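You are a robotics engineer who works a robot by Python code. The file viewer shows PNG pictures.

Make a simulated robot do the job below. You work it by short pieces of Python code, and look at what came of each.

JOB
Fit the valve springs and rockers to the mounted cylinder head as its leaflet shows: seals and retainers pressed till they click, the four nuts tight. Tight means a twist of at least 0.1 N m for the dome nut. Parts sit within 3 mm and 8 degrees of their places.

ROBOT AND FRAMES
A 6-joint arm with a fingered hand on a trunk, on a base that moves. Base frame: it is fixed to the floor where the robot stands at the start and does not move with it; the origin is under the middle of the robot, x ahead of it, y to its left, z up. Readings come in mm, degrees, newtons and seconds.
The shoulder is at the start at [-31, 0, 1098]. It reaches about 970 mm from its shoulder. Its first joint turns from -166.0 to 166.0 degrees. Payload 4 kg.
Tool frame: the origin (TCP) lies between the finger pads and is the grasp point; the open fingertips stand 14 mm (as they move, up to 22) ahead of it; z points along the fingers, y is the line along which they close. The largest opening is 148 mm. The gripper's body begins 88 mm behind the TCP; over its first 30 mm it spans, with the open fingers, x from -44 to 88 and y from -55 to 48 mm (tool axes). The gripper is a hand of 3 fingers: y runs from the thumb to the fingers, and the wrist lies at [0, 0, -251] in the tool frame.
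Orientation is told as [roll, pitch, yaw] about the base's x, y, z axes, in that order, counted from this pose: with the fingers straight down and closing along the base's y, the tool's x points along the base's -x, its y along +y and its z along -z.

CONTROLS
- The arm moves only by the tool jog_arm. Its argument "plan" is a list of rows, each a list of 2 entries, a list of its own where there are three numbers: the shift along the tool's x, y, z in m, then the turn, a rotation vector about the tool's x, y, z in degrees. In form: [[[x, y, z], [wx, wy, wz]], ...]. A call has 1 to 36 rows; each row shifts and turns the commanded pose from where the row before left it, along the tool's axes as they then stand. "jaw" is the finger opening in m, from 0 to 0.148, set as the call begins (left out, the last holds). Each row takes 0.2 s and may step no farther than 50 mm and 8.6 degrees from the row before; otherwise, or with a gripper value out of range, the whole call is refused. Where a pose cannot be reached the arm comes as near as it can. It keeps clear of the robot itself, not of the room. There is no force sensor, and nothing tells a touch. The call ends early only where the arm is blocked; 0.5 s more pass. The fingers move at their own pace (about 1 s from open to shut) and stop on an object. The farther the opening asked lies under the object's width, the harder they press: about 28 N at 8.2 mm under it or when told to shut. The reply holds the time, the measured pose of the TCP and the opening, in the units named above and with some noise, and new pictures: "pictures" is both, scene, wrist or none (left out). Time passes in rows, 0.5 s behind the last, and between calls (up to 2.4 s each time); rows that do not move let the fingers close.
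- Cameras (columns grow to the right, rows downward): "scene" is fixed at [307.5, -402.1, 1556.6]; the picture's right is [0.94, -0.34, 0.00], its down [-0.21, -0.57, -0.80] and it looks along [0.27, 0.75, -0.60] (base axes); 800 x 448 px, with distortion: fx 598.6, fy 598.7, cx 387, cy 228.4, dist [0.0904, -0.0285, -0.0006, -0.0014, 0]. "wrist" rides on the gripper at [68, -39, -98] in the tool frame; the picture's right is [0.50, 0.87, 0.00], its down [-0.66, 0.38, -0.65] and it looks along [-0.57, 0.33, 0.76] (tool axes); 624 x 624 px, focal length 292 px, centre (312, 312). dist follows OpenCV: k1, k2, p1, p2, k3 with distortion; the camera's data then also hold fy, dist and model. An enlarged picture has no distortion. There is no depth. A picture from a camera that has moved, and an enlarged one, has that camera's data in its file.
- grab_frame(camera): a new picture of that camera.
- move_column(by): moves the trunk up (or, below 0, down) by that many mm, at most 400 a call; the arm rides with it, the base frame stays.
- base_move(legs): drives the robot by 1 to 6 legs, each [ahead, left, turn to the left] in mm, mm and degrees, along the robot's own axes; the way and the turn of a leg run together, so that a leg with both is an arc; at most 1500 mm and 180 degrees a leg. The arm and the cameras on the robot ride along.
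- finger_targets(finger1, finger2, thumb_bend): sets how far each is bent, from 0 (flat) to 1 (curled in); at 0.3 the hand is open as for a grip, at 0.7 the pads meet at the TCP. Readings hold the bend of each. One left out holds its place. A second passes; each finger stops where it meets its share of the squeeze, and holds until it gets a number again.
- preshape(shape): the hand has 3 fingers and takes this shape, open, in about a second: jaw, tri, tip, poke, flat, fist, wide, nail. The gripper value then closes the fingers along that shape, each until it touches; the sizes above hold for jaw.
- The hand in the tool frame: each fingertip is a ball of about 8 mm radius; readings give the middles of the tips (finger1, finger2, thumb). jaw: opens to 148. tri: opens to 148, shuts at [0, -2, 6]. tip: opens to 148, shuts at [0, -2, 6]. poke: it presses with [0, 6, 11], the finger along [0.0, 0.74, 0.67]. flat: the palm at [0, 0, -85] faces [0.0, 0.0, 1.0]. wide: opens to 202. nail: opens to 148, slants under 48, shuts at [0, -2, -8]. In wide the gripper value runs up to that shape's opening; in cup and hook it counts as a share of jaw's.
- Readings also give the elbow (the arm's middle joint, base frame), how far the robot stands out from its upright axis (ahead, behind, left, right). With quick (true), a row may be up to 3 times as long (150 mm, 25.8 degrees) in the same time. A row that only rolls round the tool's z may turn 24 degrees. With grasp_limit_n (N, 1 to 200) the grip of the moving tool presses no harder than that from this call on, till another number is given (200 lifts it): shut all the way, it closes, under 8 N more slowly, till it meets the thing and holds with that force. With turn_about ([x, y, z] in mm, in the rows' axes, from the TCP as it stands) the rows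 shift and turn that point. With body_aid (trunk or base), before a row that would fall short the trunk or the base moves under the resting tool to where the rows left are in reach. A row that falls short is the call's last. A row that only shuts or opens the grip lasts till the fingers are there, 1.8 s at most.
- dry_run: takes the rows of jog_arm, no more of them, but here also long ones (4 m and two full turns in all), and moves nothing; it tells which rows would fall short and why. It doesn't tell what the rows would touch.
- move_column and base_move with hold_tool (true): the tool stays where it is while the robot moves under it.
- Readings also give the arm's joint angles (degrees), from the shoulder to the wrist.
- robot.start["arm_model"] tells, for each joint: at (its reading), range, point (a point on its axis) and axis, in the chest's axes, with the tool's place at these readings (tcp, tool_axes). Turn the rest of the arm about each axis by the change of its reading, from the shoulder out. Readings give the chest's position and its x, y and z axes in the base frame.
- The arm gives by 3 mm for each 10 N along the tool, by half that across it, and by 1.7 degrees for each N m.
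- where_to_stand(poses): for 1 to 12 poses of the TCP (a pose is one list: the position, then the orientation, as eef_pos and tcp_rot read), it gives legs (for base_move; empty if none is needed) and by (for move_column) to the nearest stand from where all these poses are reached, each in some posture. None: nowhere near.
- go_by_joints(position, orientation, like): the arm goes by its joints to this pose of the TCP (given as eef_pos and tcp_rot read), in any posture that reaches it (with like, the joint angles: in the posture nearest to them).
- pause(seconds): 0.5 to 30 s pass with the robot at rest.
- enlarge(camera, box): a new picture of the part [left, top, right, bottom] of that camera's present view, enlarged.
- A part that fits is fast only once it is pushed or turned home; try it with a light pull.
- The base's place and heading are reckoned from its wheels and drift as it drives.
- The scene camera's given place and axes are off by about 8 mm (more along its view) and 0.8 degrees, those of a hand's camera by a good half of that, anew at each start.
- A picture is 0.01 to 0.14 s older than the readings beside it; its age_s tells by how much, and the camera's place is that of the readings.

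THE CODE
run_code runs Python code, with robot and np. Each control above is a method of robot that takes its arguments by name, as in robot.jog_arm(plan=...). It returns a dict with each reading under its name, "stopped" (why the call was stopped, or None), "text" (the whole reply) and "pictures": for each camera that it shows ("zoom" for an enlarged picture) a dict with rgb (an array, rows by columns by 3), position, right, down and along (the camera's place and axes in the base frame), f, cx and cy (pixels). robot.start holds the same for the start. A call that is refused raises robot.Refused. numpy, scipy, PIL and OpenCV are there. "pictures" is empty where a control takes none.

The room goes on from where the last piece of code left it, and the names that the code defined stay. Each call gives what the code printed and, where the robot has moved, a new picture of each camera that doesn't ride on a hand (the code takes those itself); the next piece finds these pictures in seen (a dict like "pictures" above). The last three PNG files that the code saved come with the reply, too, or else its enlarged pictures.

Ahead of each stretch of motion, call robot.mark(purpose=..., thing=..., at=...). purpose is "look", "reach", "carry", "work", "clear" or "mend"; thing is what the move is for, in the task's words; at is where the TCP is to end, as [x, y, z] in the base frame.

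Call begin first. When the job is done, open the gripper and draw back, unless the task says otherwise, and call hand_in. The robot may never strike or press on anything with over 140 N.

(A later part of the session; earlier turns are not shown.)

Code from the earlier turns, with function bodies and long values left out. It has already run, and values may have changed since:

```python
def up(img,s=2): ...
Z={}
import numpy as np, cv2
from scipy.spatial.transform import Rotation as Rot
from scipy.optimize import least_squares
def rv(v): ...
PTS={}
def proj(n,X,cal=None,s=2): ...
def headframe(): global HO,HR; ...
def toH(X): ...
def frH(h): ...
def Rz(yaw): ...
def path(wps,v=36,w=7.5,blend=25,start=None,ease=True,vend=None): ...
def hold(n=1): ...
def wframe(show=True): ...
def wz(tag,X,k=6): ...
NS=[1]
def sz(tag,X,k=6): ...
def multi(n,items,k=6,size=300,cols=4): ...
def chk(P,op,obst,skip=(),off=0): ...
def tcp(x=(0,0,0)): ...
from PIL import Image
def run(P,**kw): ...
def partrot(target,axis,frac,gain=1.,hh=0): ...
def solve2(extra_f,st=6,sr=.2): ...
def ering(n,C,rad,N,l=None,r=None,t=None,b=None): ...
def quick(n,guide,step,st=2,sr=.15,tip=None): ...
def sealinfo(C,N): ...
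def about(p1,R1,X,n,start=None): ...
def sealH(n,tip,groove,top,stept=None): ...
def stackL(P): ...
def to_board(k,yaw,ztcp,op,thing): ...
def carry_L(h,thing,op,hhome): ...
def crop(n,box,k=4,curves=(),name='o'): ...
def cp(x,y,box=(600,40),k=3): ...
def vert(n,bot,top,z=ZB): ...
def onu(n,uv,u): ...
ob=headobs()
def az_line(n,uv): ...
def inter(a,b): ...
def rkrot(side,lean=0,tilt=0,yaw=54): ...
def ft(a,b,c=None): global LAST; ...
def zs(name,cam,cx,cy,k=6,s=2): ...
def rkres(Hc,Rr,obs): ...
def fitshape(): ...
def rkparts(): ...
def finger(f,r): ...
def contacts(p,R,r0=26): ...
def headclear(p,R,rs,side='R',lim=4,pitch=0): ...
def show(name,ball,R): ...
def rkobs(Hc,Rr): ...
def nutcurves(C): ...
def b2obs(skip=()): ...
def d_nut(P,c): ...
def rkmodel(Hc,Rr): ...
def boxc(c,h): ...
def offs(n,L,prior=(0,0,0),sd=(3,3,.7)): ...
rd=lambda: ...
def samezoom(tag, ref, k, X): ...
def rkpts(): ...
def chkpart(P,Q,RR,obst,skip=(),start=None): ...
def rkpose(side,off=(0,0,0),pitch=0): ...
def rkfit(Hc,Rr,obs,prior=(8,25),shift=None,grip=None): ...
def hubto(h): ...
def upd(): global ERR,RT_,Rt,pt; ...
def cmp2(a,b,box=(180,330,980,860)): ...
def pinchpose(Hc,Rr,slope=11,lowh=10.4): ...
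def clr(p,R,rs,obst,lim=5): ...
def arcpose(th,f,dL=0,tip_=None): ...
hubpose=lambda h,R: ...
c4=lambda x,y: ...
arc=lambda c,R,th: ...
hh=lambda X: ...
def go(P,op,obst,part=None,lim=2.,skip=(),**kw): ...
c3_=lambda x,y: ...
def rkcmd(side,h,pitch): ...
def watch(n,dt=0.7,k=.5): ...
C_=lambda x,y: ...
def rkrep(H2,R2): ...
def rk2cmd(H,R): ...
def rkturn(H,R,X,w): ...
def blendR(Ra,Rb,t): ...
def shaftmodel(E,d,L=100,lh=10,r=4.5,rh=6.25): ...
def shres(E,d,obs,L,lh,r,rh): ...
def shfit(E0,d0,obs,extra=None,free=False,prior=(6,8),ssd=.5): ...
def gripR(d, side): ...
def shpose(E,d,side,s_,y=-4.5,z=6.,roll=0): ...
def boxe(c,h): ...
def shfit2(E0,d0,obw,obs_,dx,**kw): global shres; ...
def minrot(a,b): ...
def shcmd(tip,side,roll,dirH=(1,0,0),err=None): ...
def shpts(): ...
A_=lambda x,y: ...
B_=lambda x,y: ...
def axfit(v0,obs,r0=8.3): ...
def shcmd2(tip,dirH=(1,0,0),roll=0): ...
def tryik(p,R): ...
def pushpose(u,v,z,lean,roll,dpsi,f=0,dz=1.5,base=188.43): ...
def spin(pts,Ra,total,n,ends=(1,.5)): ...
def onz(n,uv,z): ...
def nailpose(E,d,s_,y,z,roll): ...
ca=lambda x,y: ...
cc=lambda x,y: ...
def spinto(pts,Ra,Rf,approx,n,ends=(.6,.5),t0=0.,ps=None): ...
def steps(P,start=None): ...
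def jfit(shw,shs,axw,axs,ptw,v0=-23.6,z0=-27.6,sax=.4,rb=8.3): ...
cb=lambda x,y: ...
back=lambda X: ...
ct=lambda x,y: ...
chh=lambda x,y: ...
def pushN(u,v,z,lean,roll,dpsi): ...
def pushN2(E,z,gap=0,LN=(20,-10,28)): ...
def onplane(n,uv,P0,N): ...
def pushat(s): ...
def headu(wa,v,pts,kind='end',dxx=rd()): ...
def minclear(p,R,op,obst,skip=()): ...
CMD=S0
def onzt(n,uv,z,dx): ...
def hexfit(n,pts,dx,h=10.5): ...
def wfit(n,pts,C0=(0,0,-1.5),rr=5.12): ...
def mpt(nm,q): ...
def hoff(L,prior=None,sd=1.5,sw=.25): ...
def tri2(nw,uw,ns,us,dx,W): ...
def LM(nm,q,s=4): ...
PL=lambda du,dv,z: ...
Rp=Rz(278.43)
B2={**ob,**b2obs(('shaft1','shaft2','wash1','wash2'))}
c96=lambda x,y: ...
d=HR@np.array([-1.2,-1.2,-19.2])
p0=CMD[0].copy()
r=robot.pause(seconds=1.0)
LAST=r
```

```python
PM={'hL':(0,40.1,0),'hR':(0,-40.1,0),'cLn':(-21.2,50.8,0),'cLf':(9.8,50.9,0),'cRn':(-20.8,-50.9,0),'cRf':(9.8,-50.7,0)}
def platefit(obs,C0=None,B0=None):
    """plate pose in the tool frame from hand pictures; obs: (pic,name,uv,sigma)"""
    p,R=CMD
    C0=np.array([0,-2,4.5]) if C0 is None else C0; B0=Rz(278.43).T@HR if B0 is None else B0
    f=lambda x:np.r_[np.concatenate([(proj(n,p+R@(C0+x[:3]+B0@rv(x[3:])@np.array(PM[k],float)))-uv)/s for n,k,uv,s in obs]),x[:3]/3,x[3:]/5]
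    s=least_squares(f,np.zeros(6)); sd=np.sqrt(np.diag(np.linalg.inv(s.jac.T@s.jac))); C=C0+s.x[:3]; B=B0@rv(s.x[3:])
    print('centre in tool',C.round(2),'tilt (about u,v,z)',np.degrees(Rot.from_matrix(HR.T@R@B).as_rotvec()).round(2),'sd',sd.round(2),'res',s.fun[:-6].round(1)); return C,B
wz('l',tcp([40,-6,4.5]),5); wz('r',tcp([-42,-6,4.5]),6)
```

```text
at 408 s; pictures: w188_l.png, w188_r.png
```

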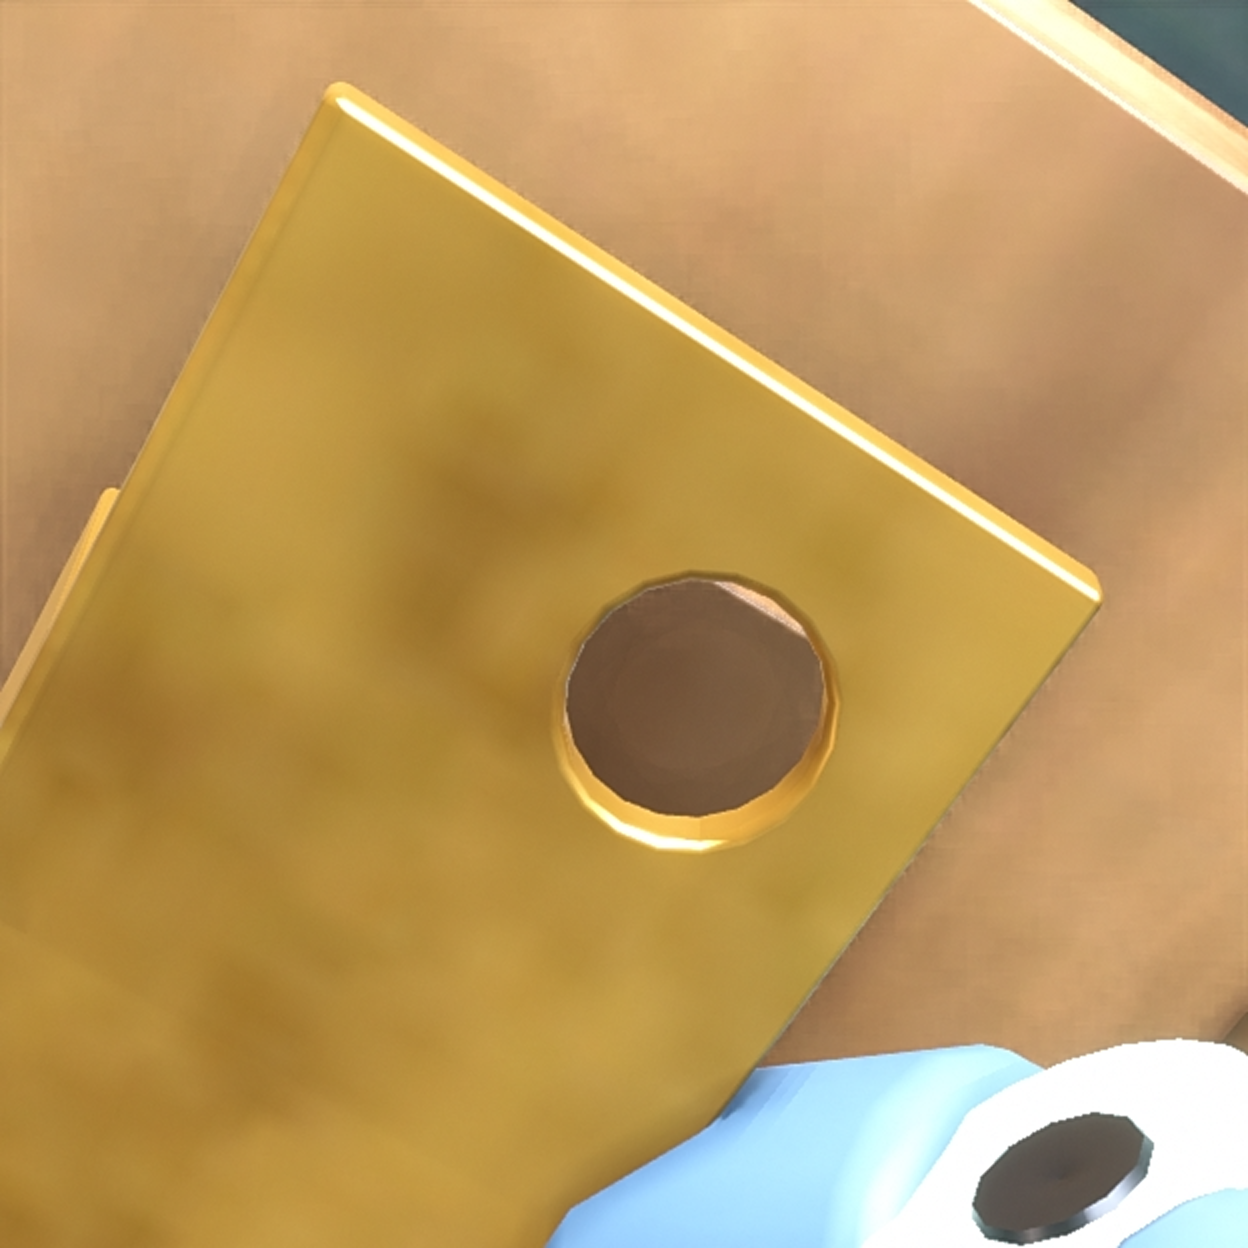

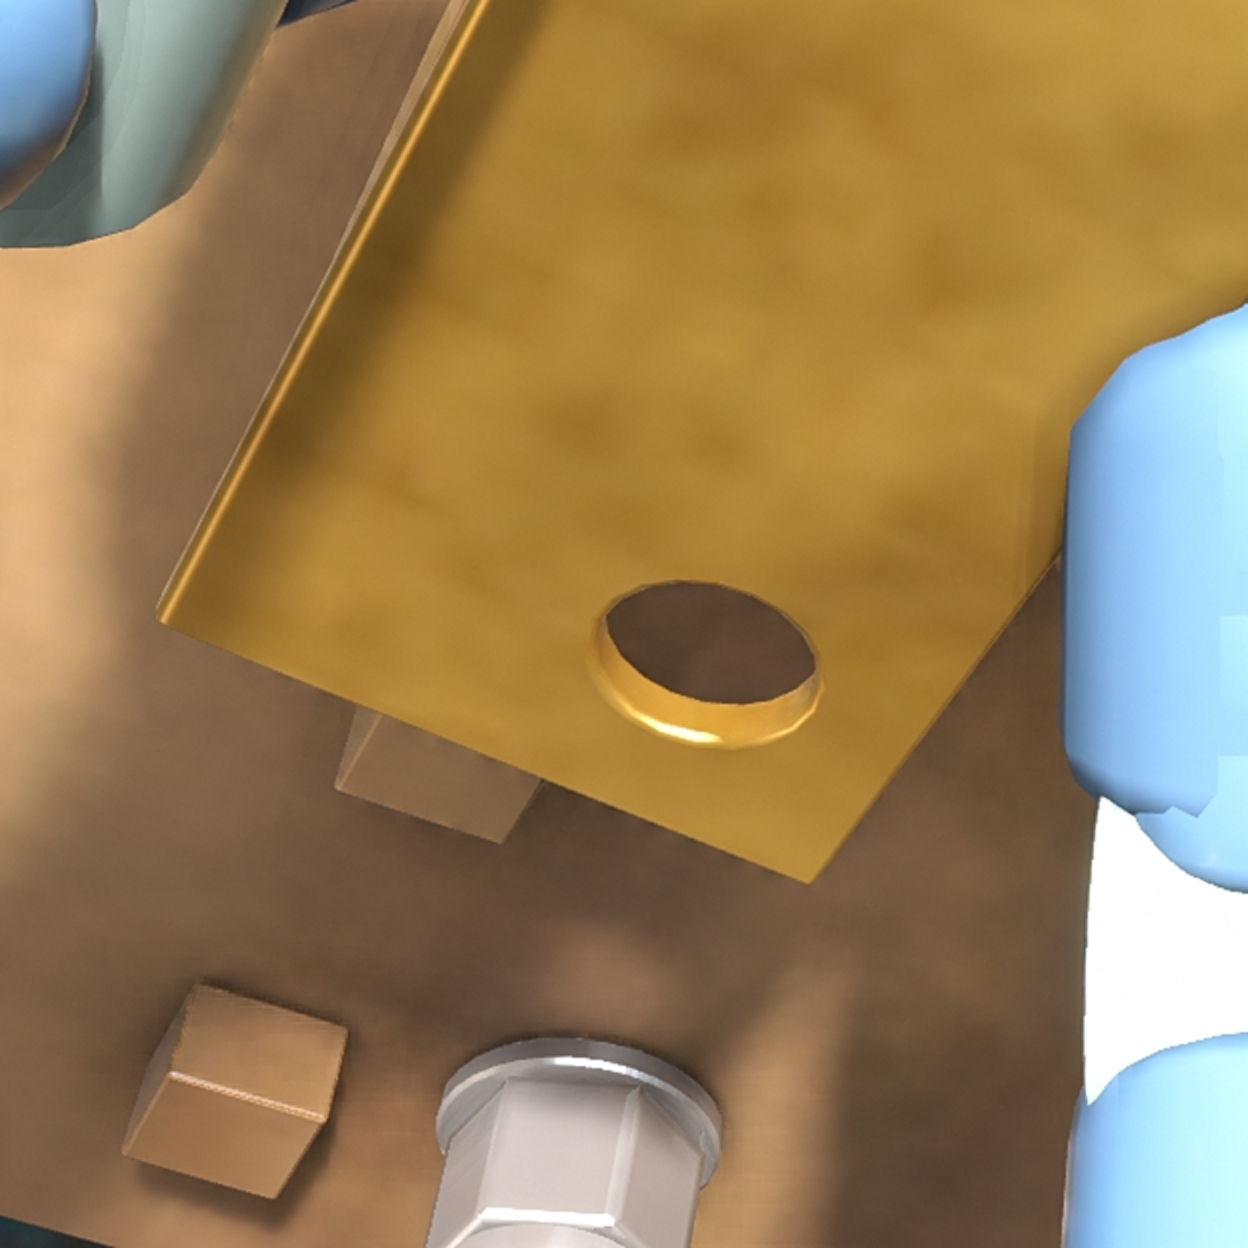

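```python
PC,PB=platefit([('w188_l','hL',(697,711),2),('w188_l','cLn',(334,98),2),('w188_l','cLf',(1103,600),2),('w188_r','hR',(706,663),2),('w188_r','cRn',(163,624),2),('w188_r','cRf',(811,883),2)])
# points of the plate for the clearance check
g=[(a,b,-1) for a in np.linspace(-20,9,6) for b in np.linspace(-50,50,15)]+[(-20.2,s*b,-z) for s in (1,-1) for b in (16,23,30) for z in (5,10,15,18)]
PG=np.array(g,float); 
def platepts(): return PC+PG@PB.T,np.full(len(PG),1.2)
def platecmd(c,err,W=np.eye(3)):
    R=HR@PB.T; return frH(c)-R@PC-err,W.T@R
ph,Rh=platecmd([-37.09,0.05,2+5],HR@np.array([-.7,-1,-1.6])); print(toH(ph),np.degrees(Rot.from_matrix(Rh@Rp.T).as_rotvec()))
B2={**ob,**b2obs(('shaft1','shaft2','wash1','wash2','plate'))}
p0=CMD[0].copy()
wps=[(p0+HR@[-3,0,40],Rp),(frH([-35,215,-10]),blendR(Rp,Rh,.6)),(frH([-38,120,42]),Rh),(ph+[0,0,28]+HR@[0,8,0],Rh),(ph,Rh)]
P=path(wps,v=30,blend=22); print([toH(p).round(0).tolist() for p,_ in P])
Q,RR=platepts(); chk(P,38,B2); chkpart(P,Q,RR,B2); print(B2.keys())
pe,_=platecmd([-37.09,0.05,-9],np.zeros(3)); print(toH(pe),clr(pe,Rh,[20,20,28.7],ob,6),clr(pe,Rh,[32,32,32],ob,6))
```

```text
centre in tool [-1.21 -2.26  3.45] tilt (about u,v,z) [-0.11 -3.78 -0.12] sd [0.08 0.05 0.17 0.15 0.27 0.05] res [ 0.1  0.8  0.1 -0.1 -0.2 -0.7 -0.2  0.1  0.  -0.1  0.2 -0. ]
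[-33.91   2.26  11.9 ] [-0.44  3.76  0.12]
[[0.0, 300.0, -119.0], [-2.0, 298.0, -95.0], [-8.0, 284.0, -73.0], [-16.0, 264.0, -55.0], [-24.0, 244.0, -37.0], [-31.0, 224.0, -18.0], [-35.0, 201.0, -3.0], [-36.0, 176.0, 11.0], [-37.0, 152.0, 24.0], [-38.0, 127.0, 37.0], [-37.0, 100.0, 42.0], [-36.0, 72.0, 41.0], [-35.0, 44.0, 41.0], [-34.0, 18.0, 37.0], [-34.0, 5.0, 21.0], [-34.0, 2.0, 12.0]]
rows 16 least clearance (10.6, 'studNL:f0.0', 15)
part clearance (6.4, 'studNL', 15)
dict_keys(['towerFL', 'footFL', 'studFL', 'bossFL', 'cradleFL', 'towerFR', 'footFR', 'studFR', 'bossFR', 'cradleFR', 'wall1', 'towerNL', 'footNL', 'studNL', 'bossNL', 'cradleNL', 'towerNR', 'footNR', 'studNR', 'bossNR', 'cradleNR', 'wall-1', 'cam', 'rim', 'stackR', 'stackL', 'peg1', 'peg2', 'peg3', 'peg4', 'peg5', 'peg6', 'blk1', 'blk2', 'stand', 'standleg', 'leaflet', 'rockerR', 'rockerL', 'shaftL', 'shaftR', 'board2', 'nutA', 'nutB', 'nutC', 'nutD', 'blkE', 'blk', 'bar1', 'bar2', 'adjblk1', 'hubblk1-1', 'hubblk1+1', 'adjblk2', 'hubblk2-1', 'hubblk2+1', 'wall', 'table'])
[-34.61   1.26  -5.7 ] ['towerNL f0.0 3.8', 'bossNL f0.3 -2.6', 'wall-1 f0.0 -1.8', 'rockerL f0.0 3.8', 'towerNR f1.0 5.6', 'bossNR f1.3 -0.9', 'wall-1 f1.0 -1.8', 'rockerR f1.0 4.0'] ['towerNL f0.0 1.4', 'bossNL f0.3 -1.8', 'wall-1 f0.0 4.1', 'rockerL f0.0 0.1', 'towerNR f1.0 2.7', 'bossNR f1.3 -3.6', 'wall-1 f1.0 4.2', 'rockerR f1.0 -1.0']
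at 408 s; pictures: none, as the robot has not moved
```

```python
r=go(P,38,B2,part=(Q,RR),lim=4)
print(LAST['fingertips'],rd()@HR)
wframe(False); wz('l',tcp([40,-6,4.5]),5); wz('r',tcp([-42,-6,4.5]),6); sz('g',frH([-37,-10,0]),6)
```

```text
rows 16 least clearance (10.6, 'studNL:f0.0', 15)
part clearance (6.4, 'studNL', 14)
t 411.6 pos [590.6 328.6 995.2] rot [-3.8, -0.1, -81.5] grip 39.8 | meas-cmd (tool) [-0.62 -2.32  0.16] [ 0.02 -0.21  0.06] stopped None
[[14.8, 13.5, 3.0], [-15.8, 12.8, 2.8], [0.1, -28.7, 6.0]] [-1.19  0.22  0.2 ]
frame w189
s101_g
at 412 s; pictures: scene, w189_l.png, w189_r.png, s101_g.png
```

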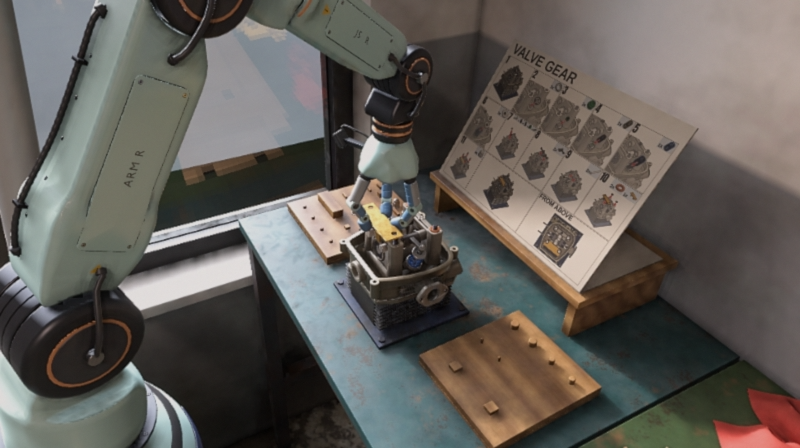

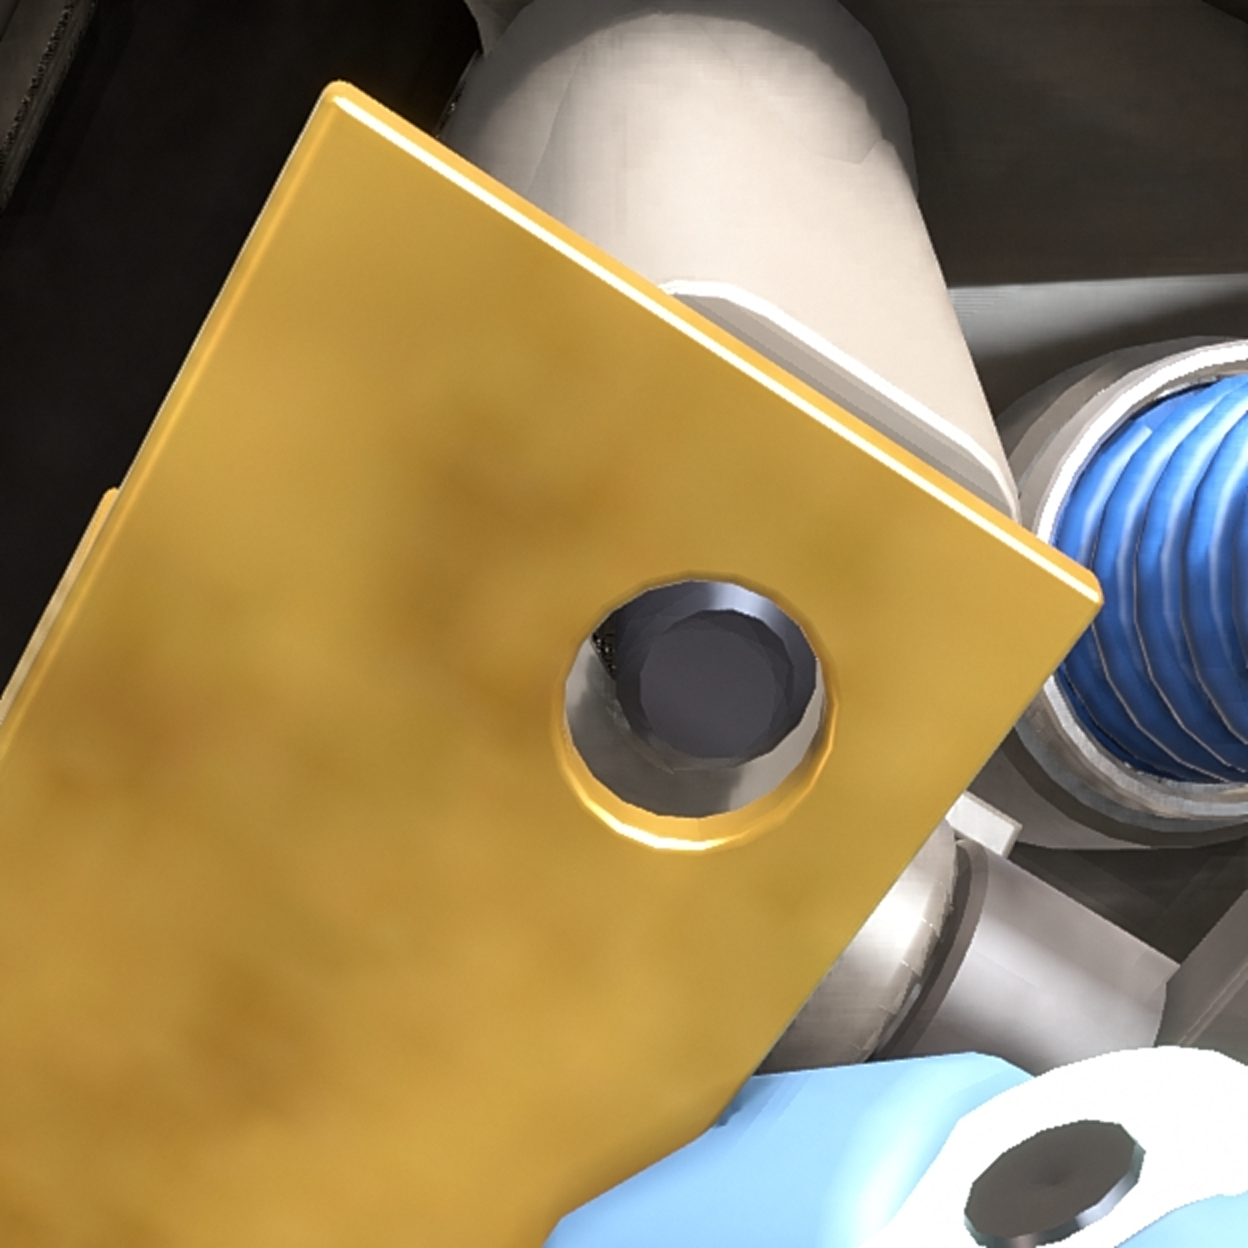

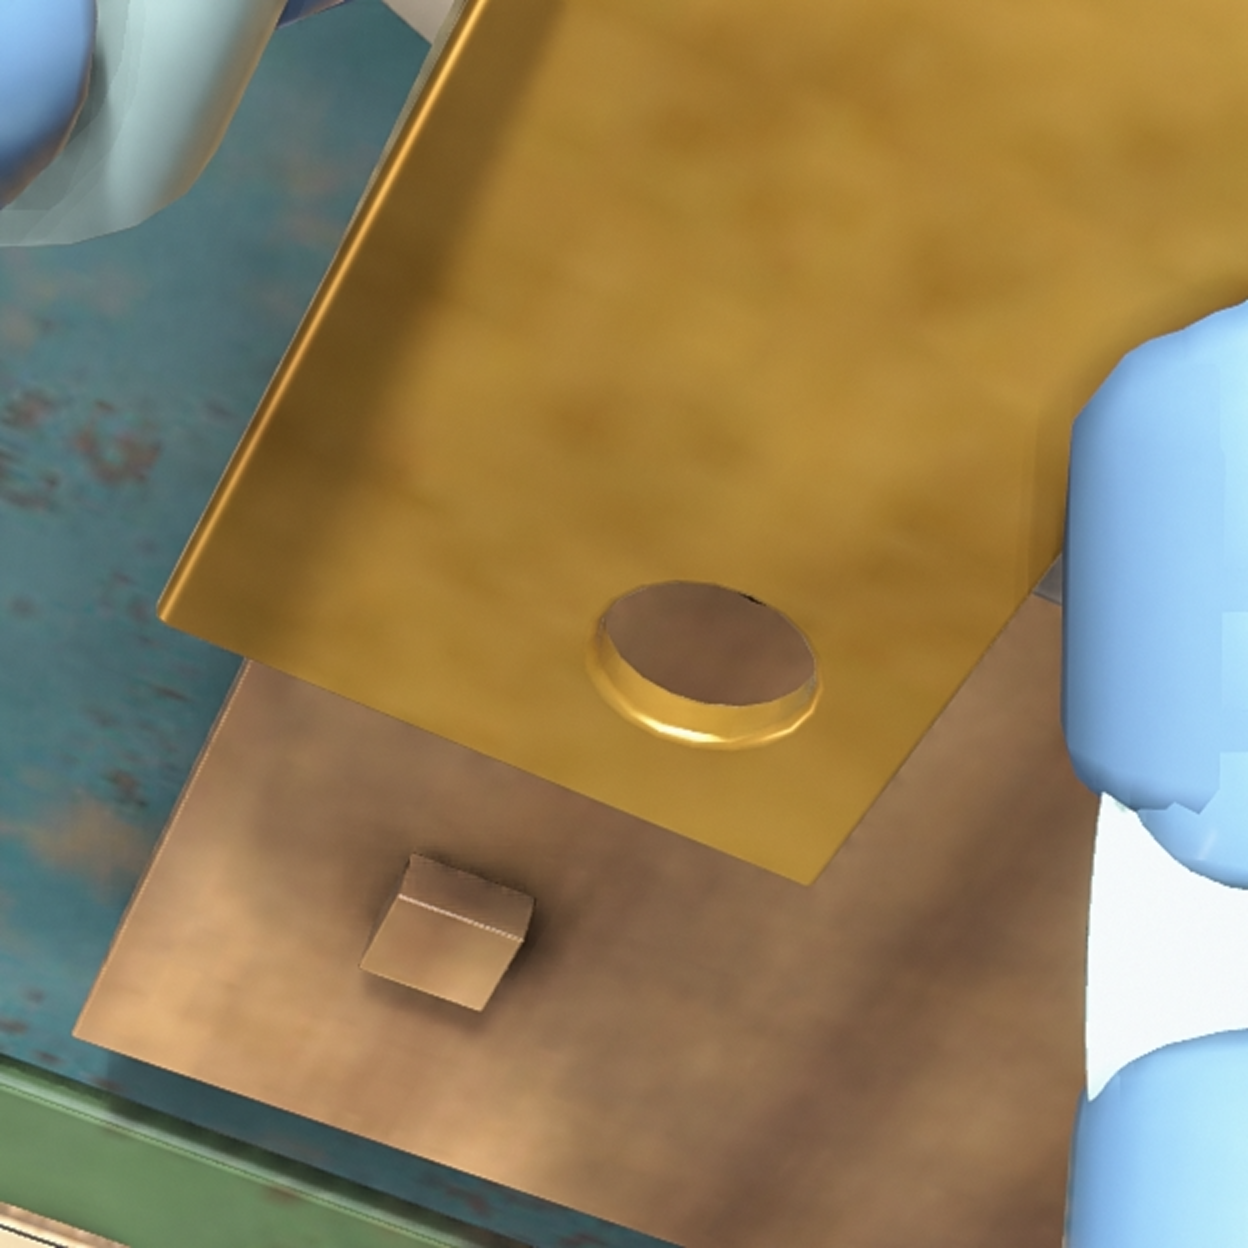

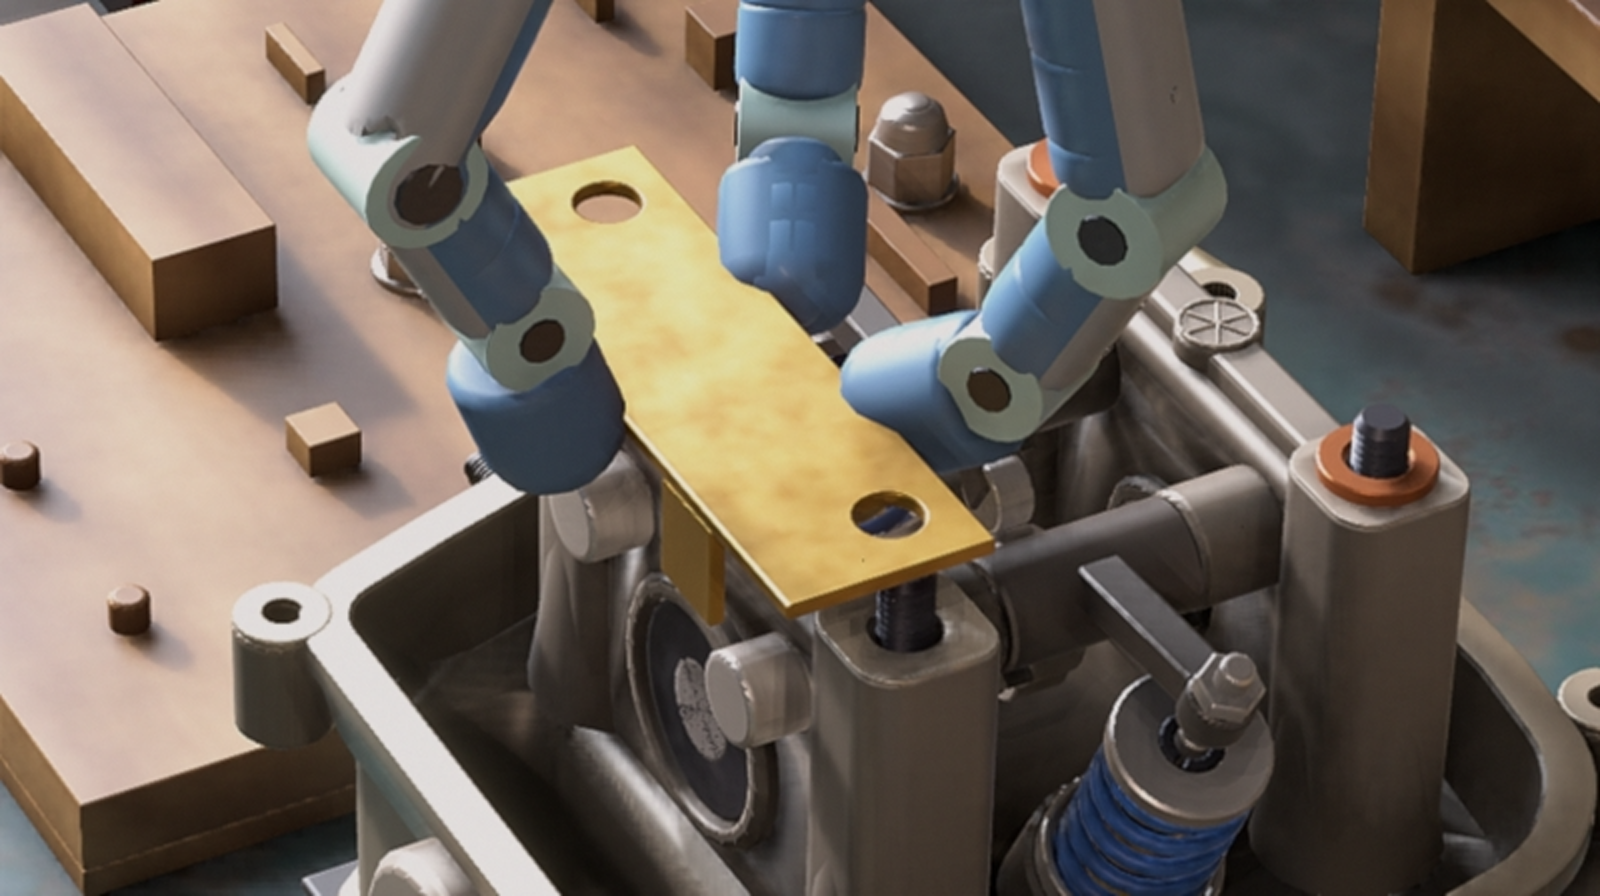

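```python
multi('wrist',[(k,PTS[k]) for k in ('studFL','star','earNL','studFR')],k=6,size=400,cols=2)
a=np.ascontiguousarray(up(Z['s101_g']['rgb'])).astype(np.uint8)
t=[cv2.resize(a[y:y+200,x:x+260],None,fx=3,fy=3,interpolation=cv2.INTER_CUBIC) for x,y in ((480,110),(760,450))]
Image.fromarray(np.hstack(t)).save('c101.png')
```

```text
at 412 s; pictures: multi.png, c101.png
```

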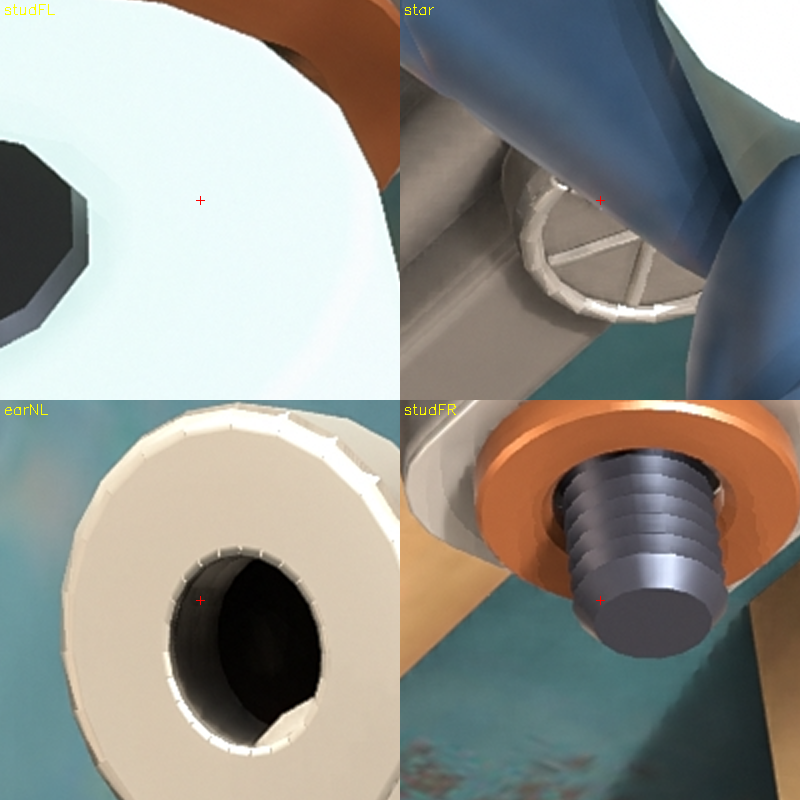

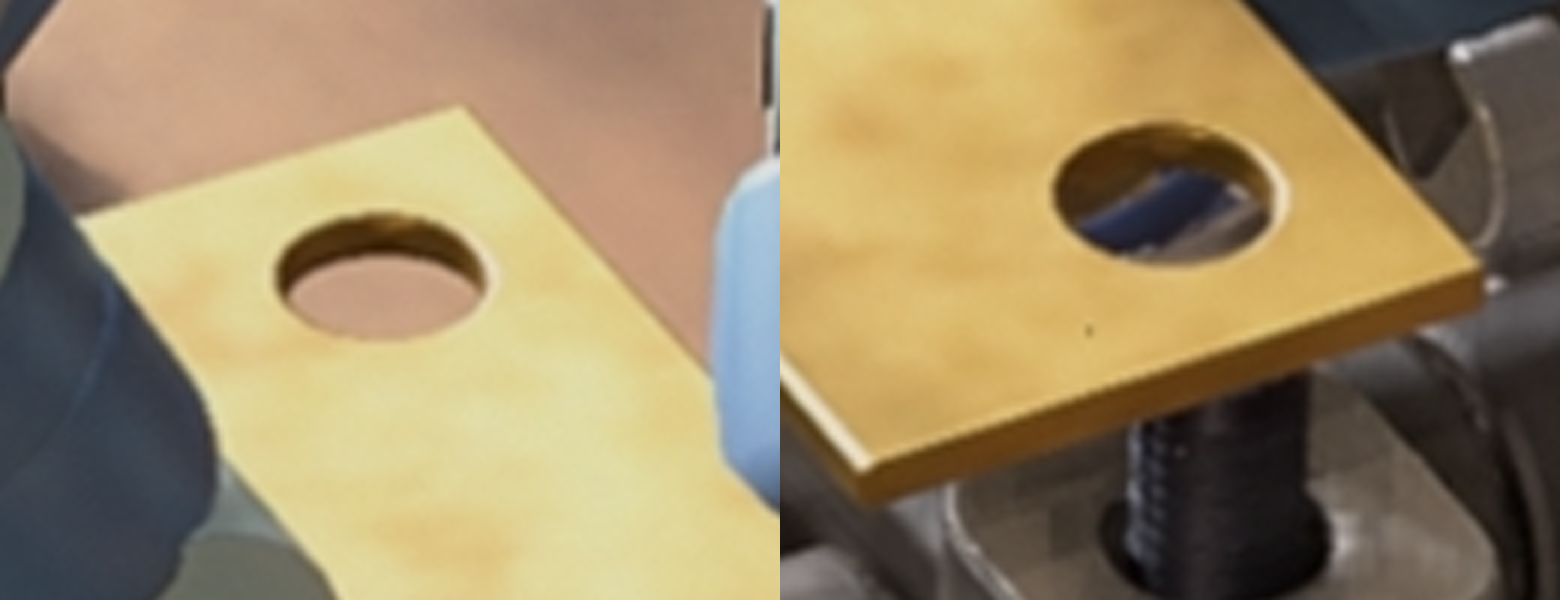

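```python
dxx,W=hoff([('w189_l',PTS['studNL'],(717,688),3),LM('studFR',(652,623)),LM('earNL',(245,652),8),LM('star',(649,232),8)])
cl=lambda x,y:cp(x,y,(480,110),3); cr=lambda x,y:cp(x-780,y,(760,450),3)
XL=tri2('w189_l',(696,711),'s101_g',cl(385,275),dxx,W); XR=tri2('w189_r',(705,664),'s101_g',cr(1170,193),dxx,W)
_=tri2('w189_r',(163,624),'s101_g',cr(863,473),dxx,W); _=tri2('w189_r',(810,885),'s101_g',cr(1483,265),dxx,W); _=tri2('w189_l',(1103,601),'s101_g',cl(460,104),dxx,W)
for k in ('hL','hR','cLn','cLf'): print(k,toH(CMD[0]+dxx+W@CMD[1]@(PC+PB@np.array(PM[k]))).round(2))
```

```text
hand offset (H) [-2.98  0.25 -0.55] turn [-0.03 -0.23 -0.23] sd [0.14 0.13 0.31] res [-0.2 -0.2 -0.4  0.4  0.8  0.1  0.1 -0.5]
point (H) [-39.42  41.73   9.07] gap 0.23 in tool [39.21 -2.46  2.47]
point (H) [-39.38 -38.35   8.71] gap 0.6 in tool [-40.87  -2.24   2.74]
point (H) [-60.34 -49.19   8.32] gap 0.09 in tool [-51.75 -23.11   4.42]
point (H) [-29.68 -49.1    8.7 ] gap 0.54 in tool [-51.6    7.46   2.13]
point (H) [-29.77  52.38   9.25] gap 0.1 in tool [49.88  7.15  1.7 ]
hL [-39.2   41.41   8.  ]
hR [-39.53 -38.79   8.08]
cLn [-60.36  52.2    7.9 ]
cLf [-29.36  52.17   8.02]
at 412 s; pictures: none, as the robot has not moved
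```

```python
p0=CMD[0].copy(); d=HR@np.array([2.0,-1.45,-5.0])
r=run([(p0+d*[.8,.8,.5],Rh),(p0+d,Rh)])
print(LAST['fingertips'],rd()@HR)
wframe(False); wz('l',tcp([40,-6,4.5]),5); wz('r',tcp([-42,-6,4.5]),6); sz('g',frH([-37,-10,0]),6); crop('s%d_g'%NS[0],(640,440,1040,760),3,[],'c102')
```

```text
t 412.3 pos [593.6 328.  989. ] rot [-3.8, -0.1, -81.6] grip 39.8 | meas-cmd (tool) [-0.21 -1.36  1.3 ] [ 0.02 -0.21  0.16] stopped None
[[14.8, 13.5, 3.0], [-15.8, 12.8, 2.8], [0.1, -28.7, 6.0]] [-0.31  0.63 -1.  ]
frame w190
s102_g
at 412 s; pictures: scene, w190_r.png, s102_g.png, c102.png
```

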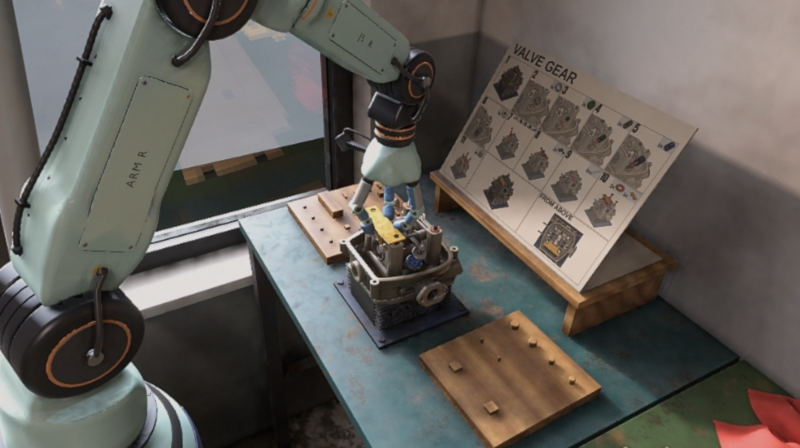

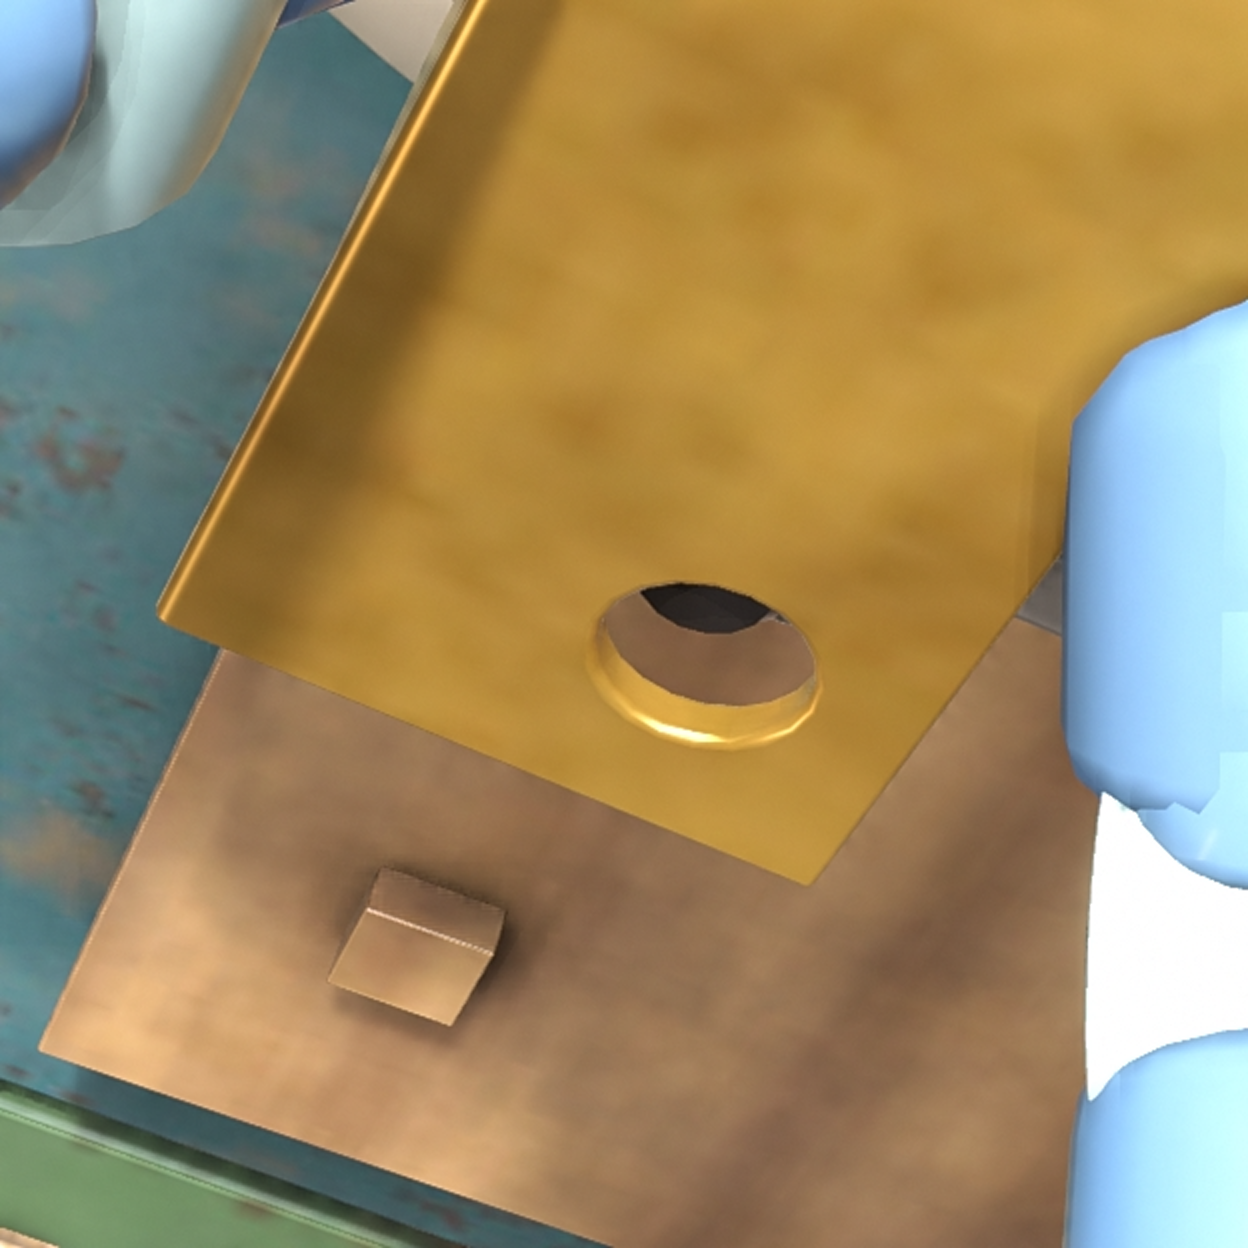

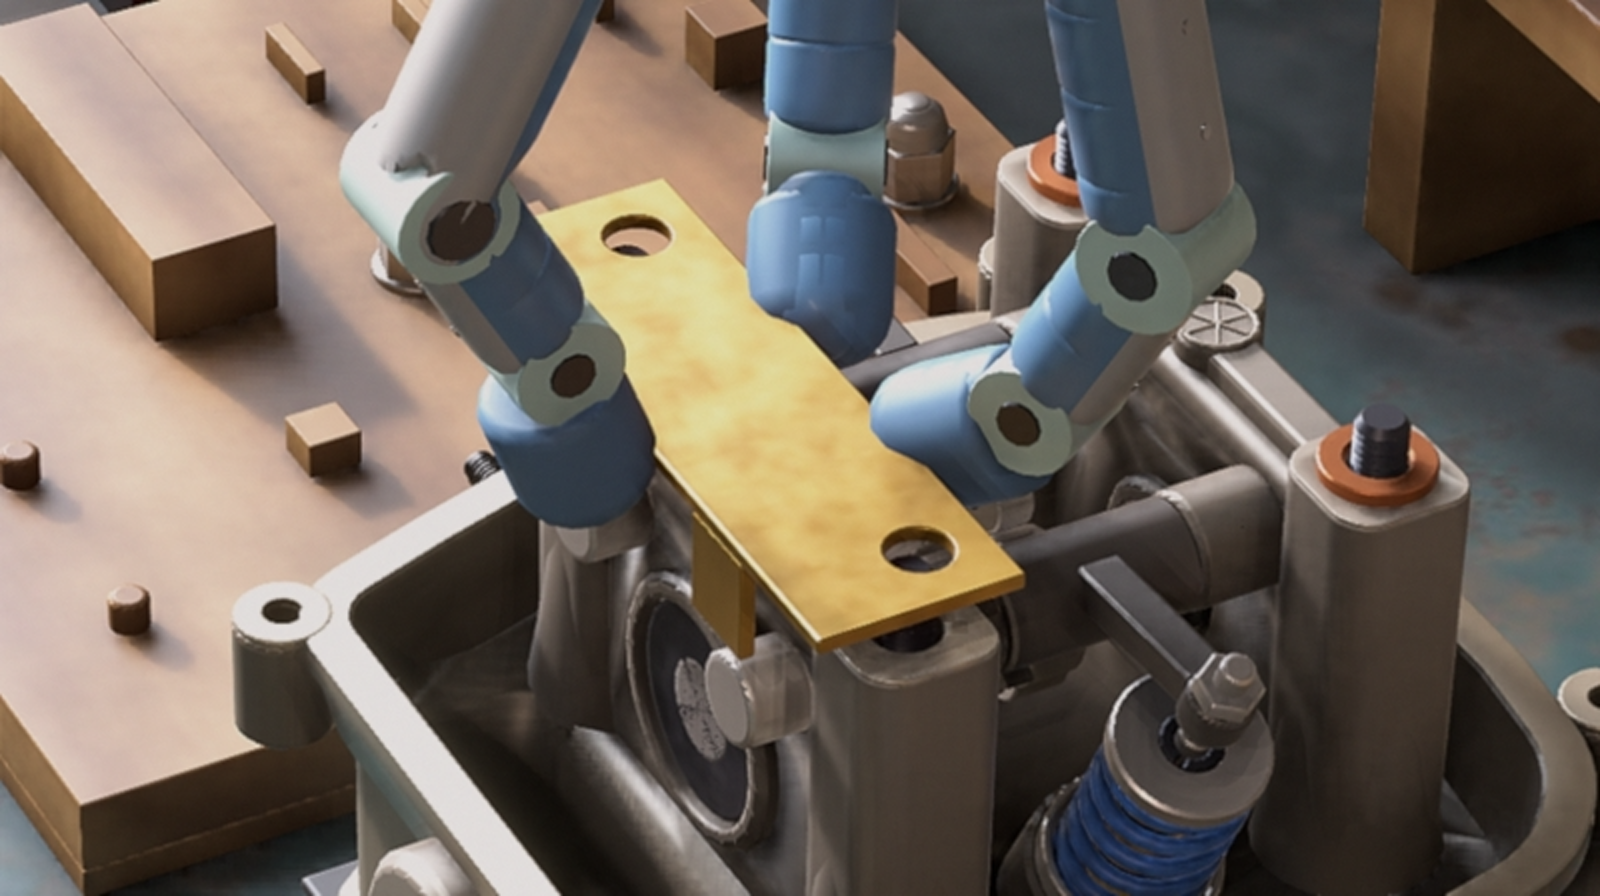

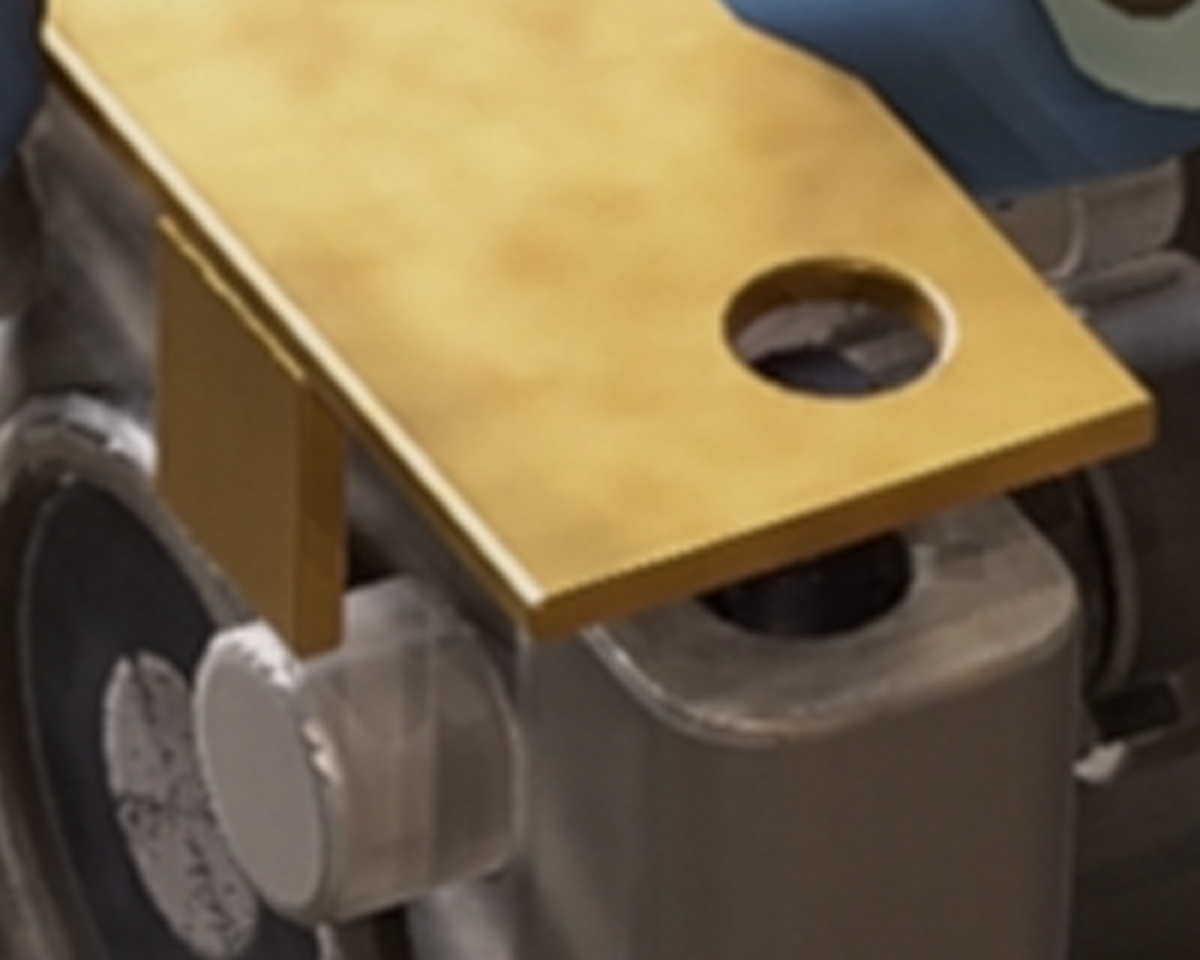

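View /workdir/runs/start0/w190_l.png

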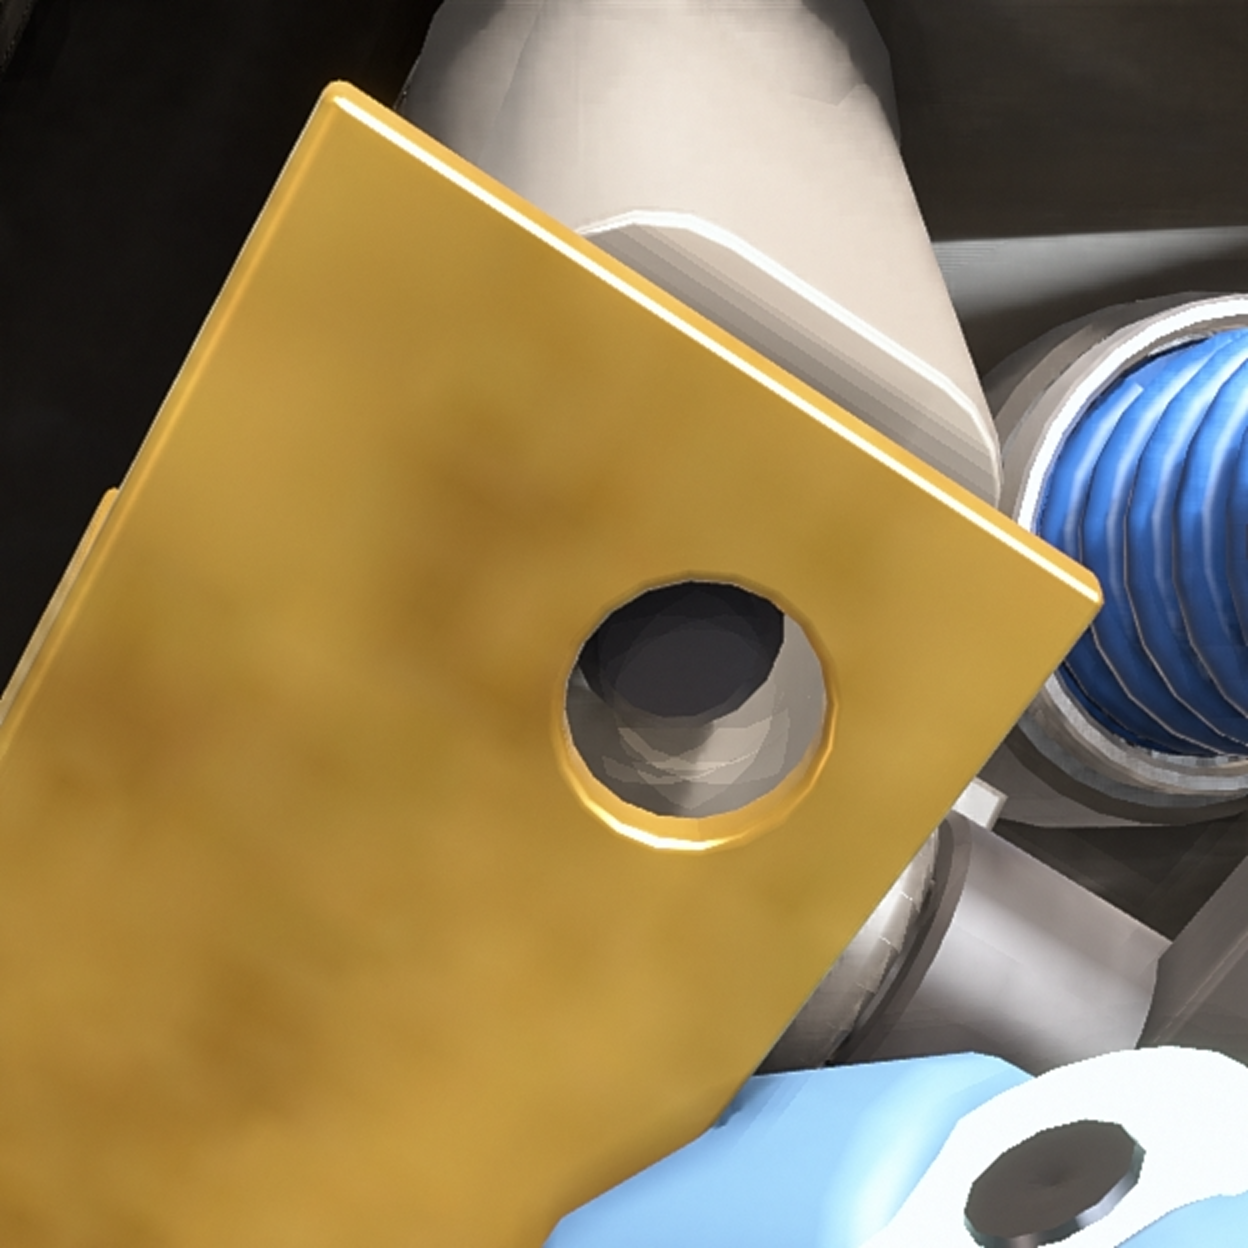

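```python
multi('wrist',[(k,PTS[k]) for k in ('earNL','studFR')],k=6,size=400,cols=2)
```

```text
at 412 s; pictures: multi.png
```

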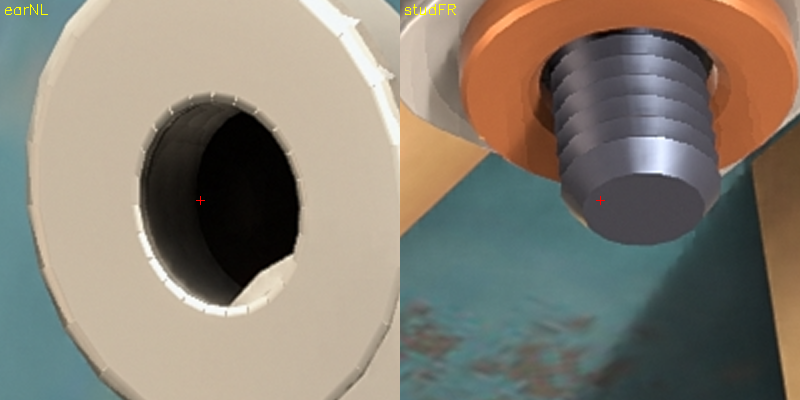

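```python
dxx,W=hoff([('w190_l',PTS['studNL'],(681,636),4),LM('studFR',(644,209)),LM('earNL',(220,205),8)])
XL=tri2('w190_l',(696,711),'s102_g',(638,235),dxx,W); XR=tri2('w190_r',(705,664),'s102_g',cp(840,327,(640,440),3),dxx,W)
for k in ('hL','hR'): print(k,toH(CMD[0]+dxx+W@CMD[1]@(PC+PB@np.array(PM[k]))).round(2))
```

```text
hand offset (H) [-1.53 -0.75 -0.78] turn [ 0.06 -0.22 -0.27] sd [0.15 0.14 0.29] res [-0.3 -0.1 -0.3  0.2  0.8 -0.1]
point (H) [-35.93  39.25   3.79] gap 0.18 in tool [39.19 -2.45  2.57]
point (H) [-35.99 -40.77   3.43] gap 0.53 in tool [-40.83  -2.28   2.73]
hL [-35.72  38.96   2.82]
hR [-36.1  -41.24   2.79]
at 412 s; pictures: none, as the robot has not moved
```

```python
p0=CMD[0].copy(); d=HR@np.array([-1.2,.9,0])
r=run([(p0+d+[0,0,-z],Rh) for z in (.6,2,3.8)])
print(LAST['fingertips'],rd()@HR)
wframe(False); wz('r',tcp([-42,-6,4.5]),6); sz('g',frH([-37,-10,0]),6); wz('l',tcp([40,-6,4.5]),5); crop('s%d_g'%NS[0],(640,440,1040,760),3,[],'c103')
```

```text
t 413.2 pos [592.7 327.4 984.2] rot [-3.7, -0.1, -81.6] grip 39.8 | meas-cmd (tool) [-1.57 -1.08  2.28] [-0.08 -0.21  0.16] stopped None
[[14.8, 13.5, 3.0], [-15.8, 12.8, 2.8], [0.1, -28.7, 6.0]] [-0.09 -0.73 -2.  ]
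frame w191
s103_g
at 413 s; pictures: scene, s103_g.png, w191_l.png, c103.png
```

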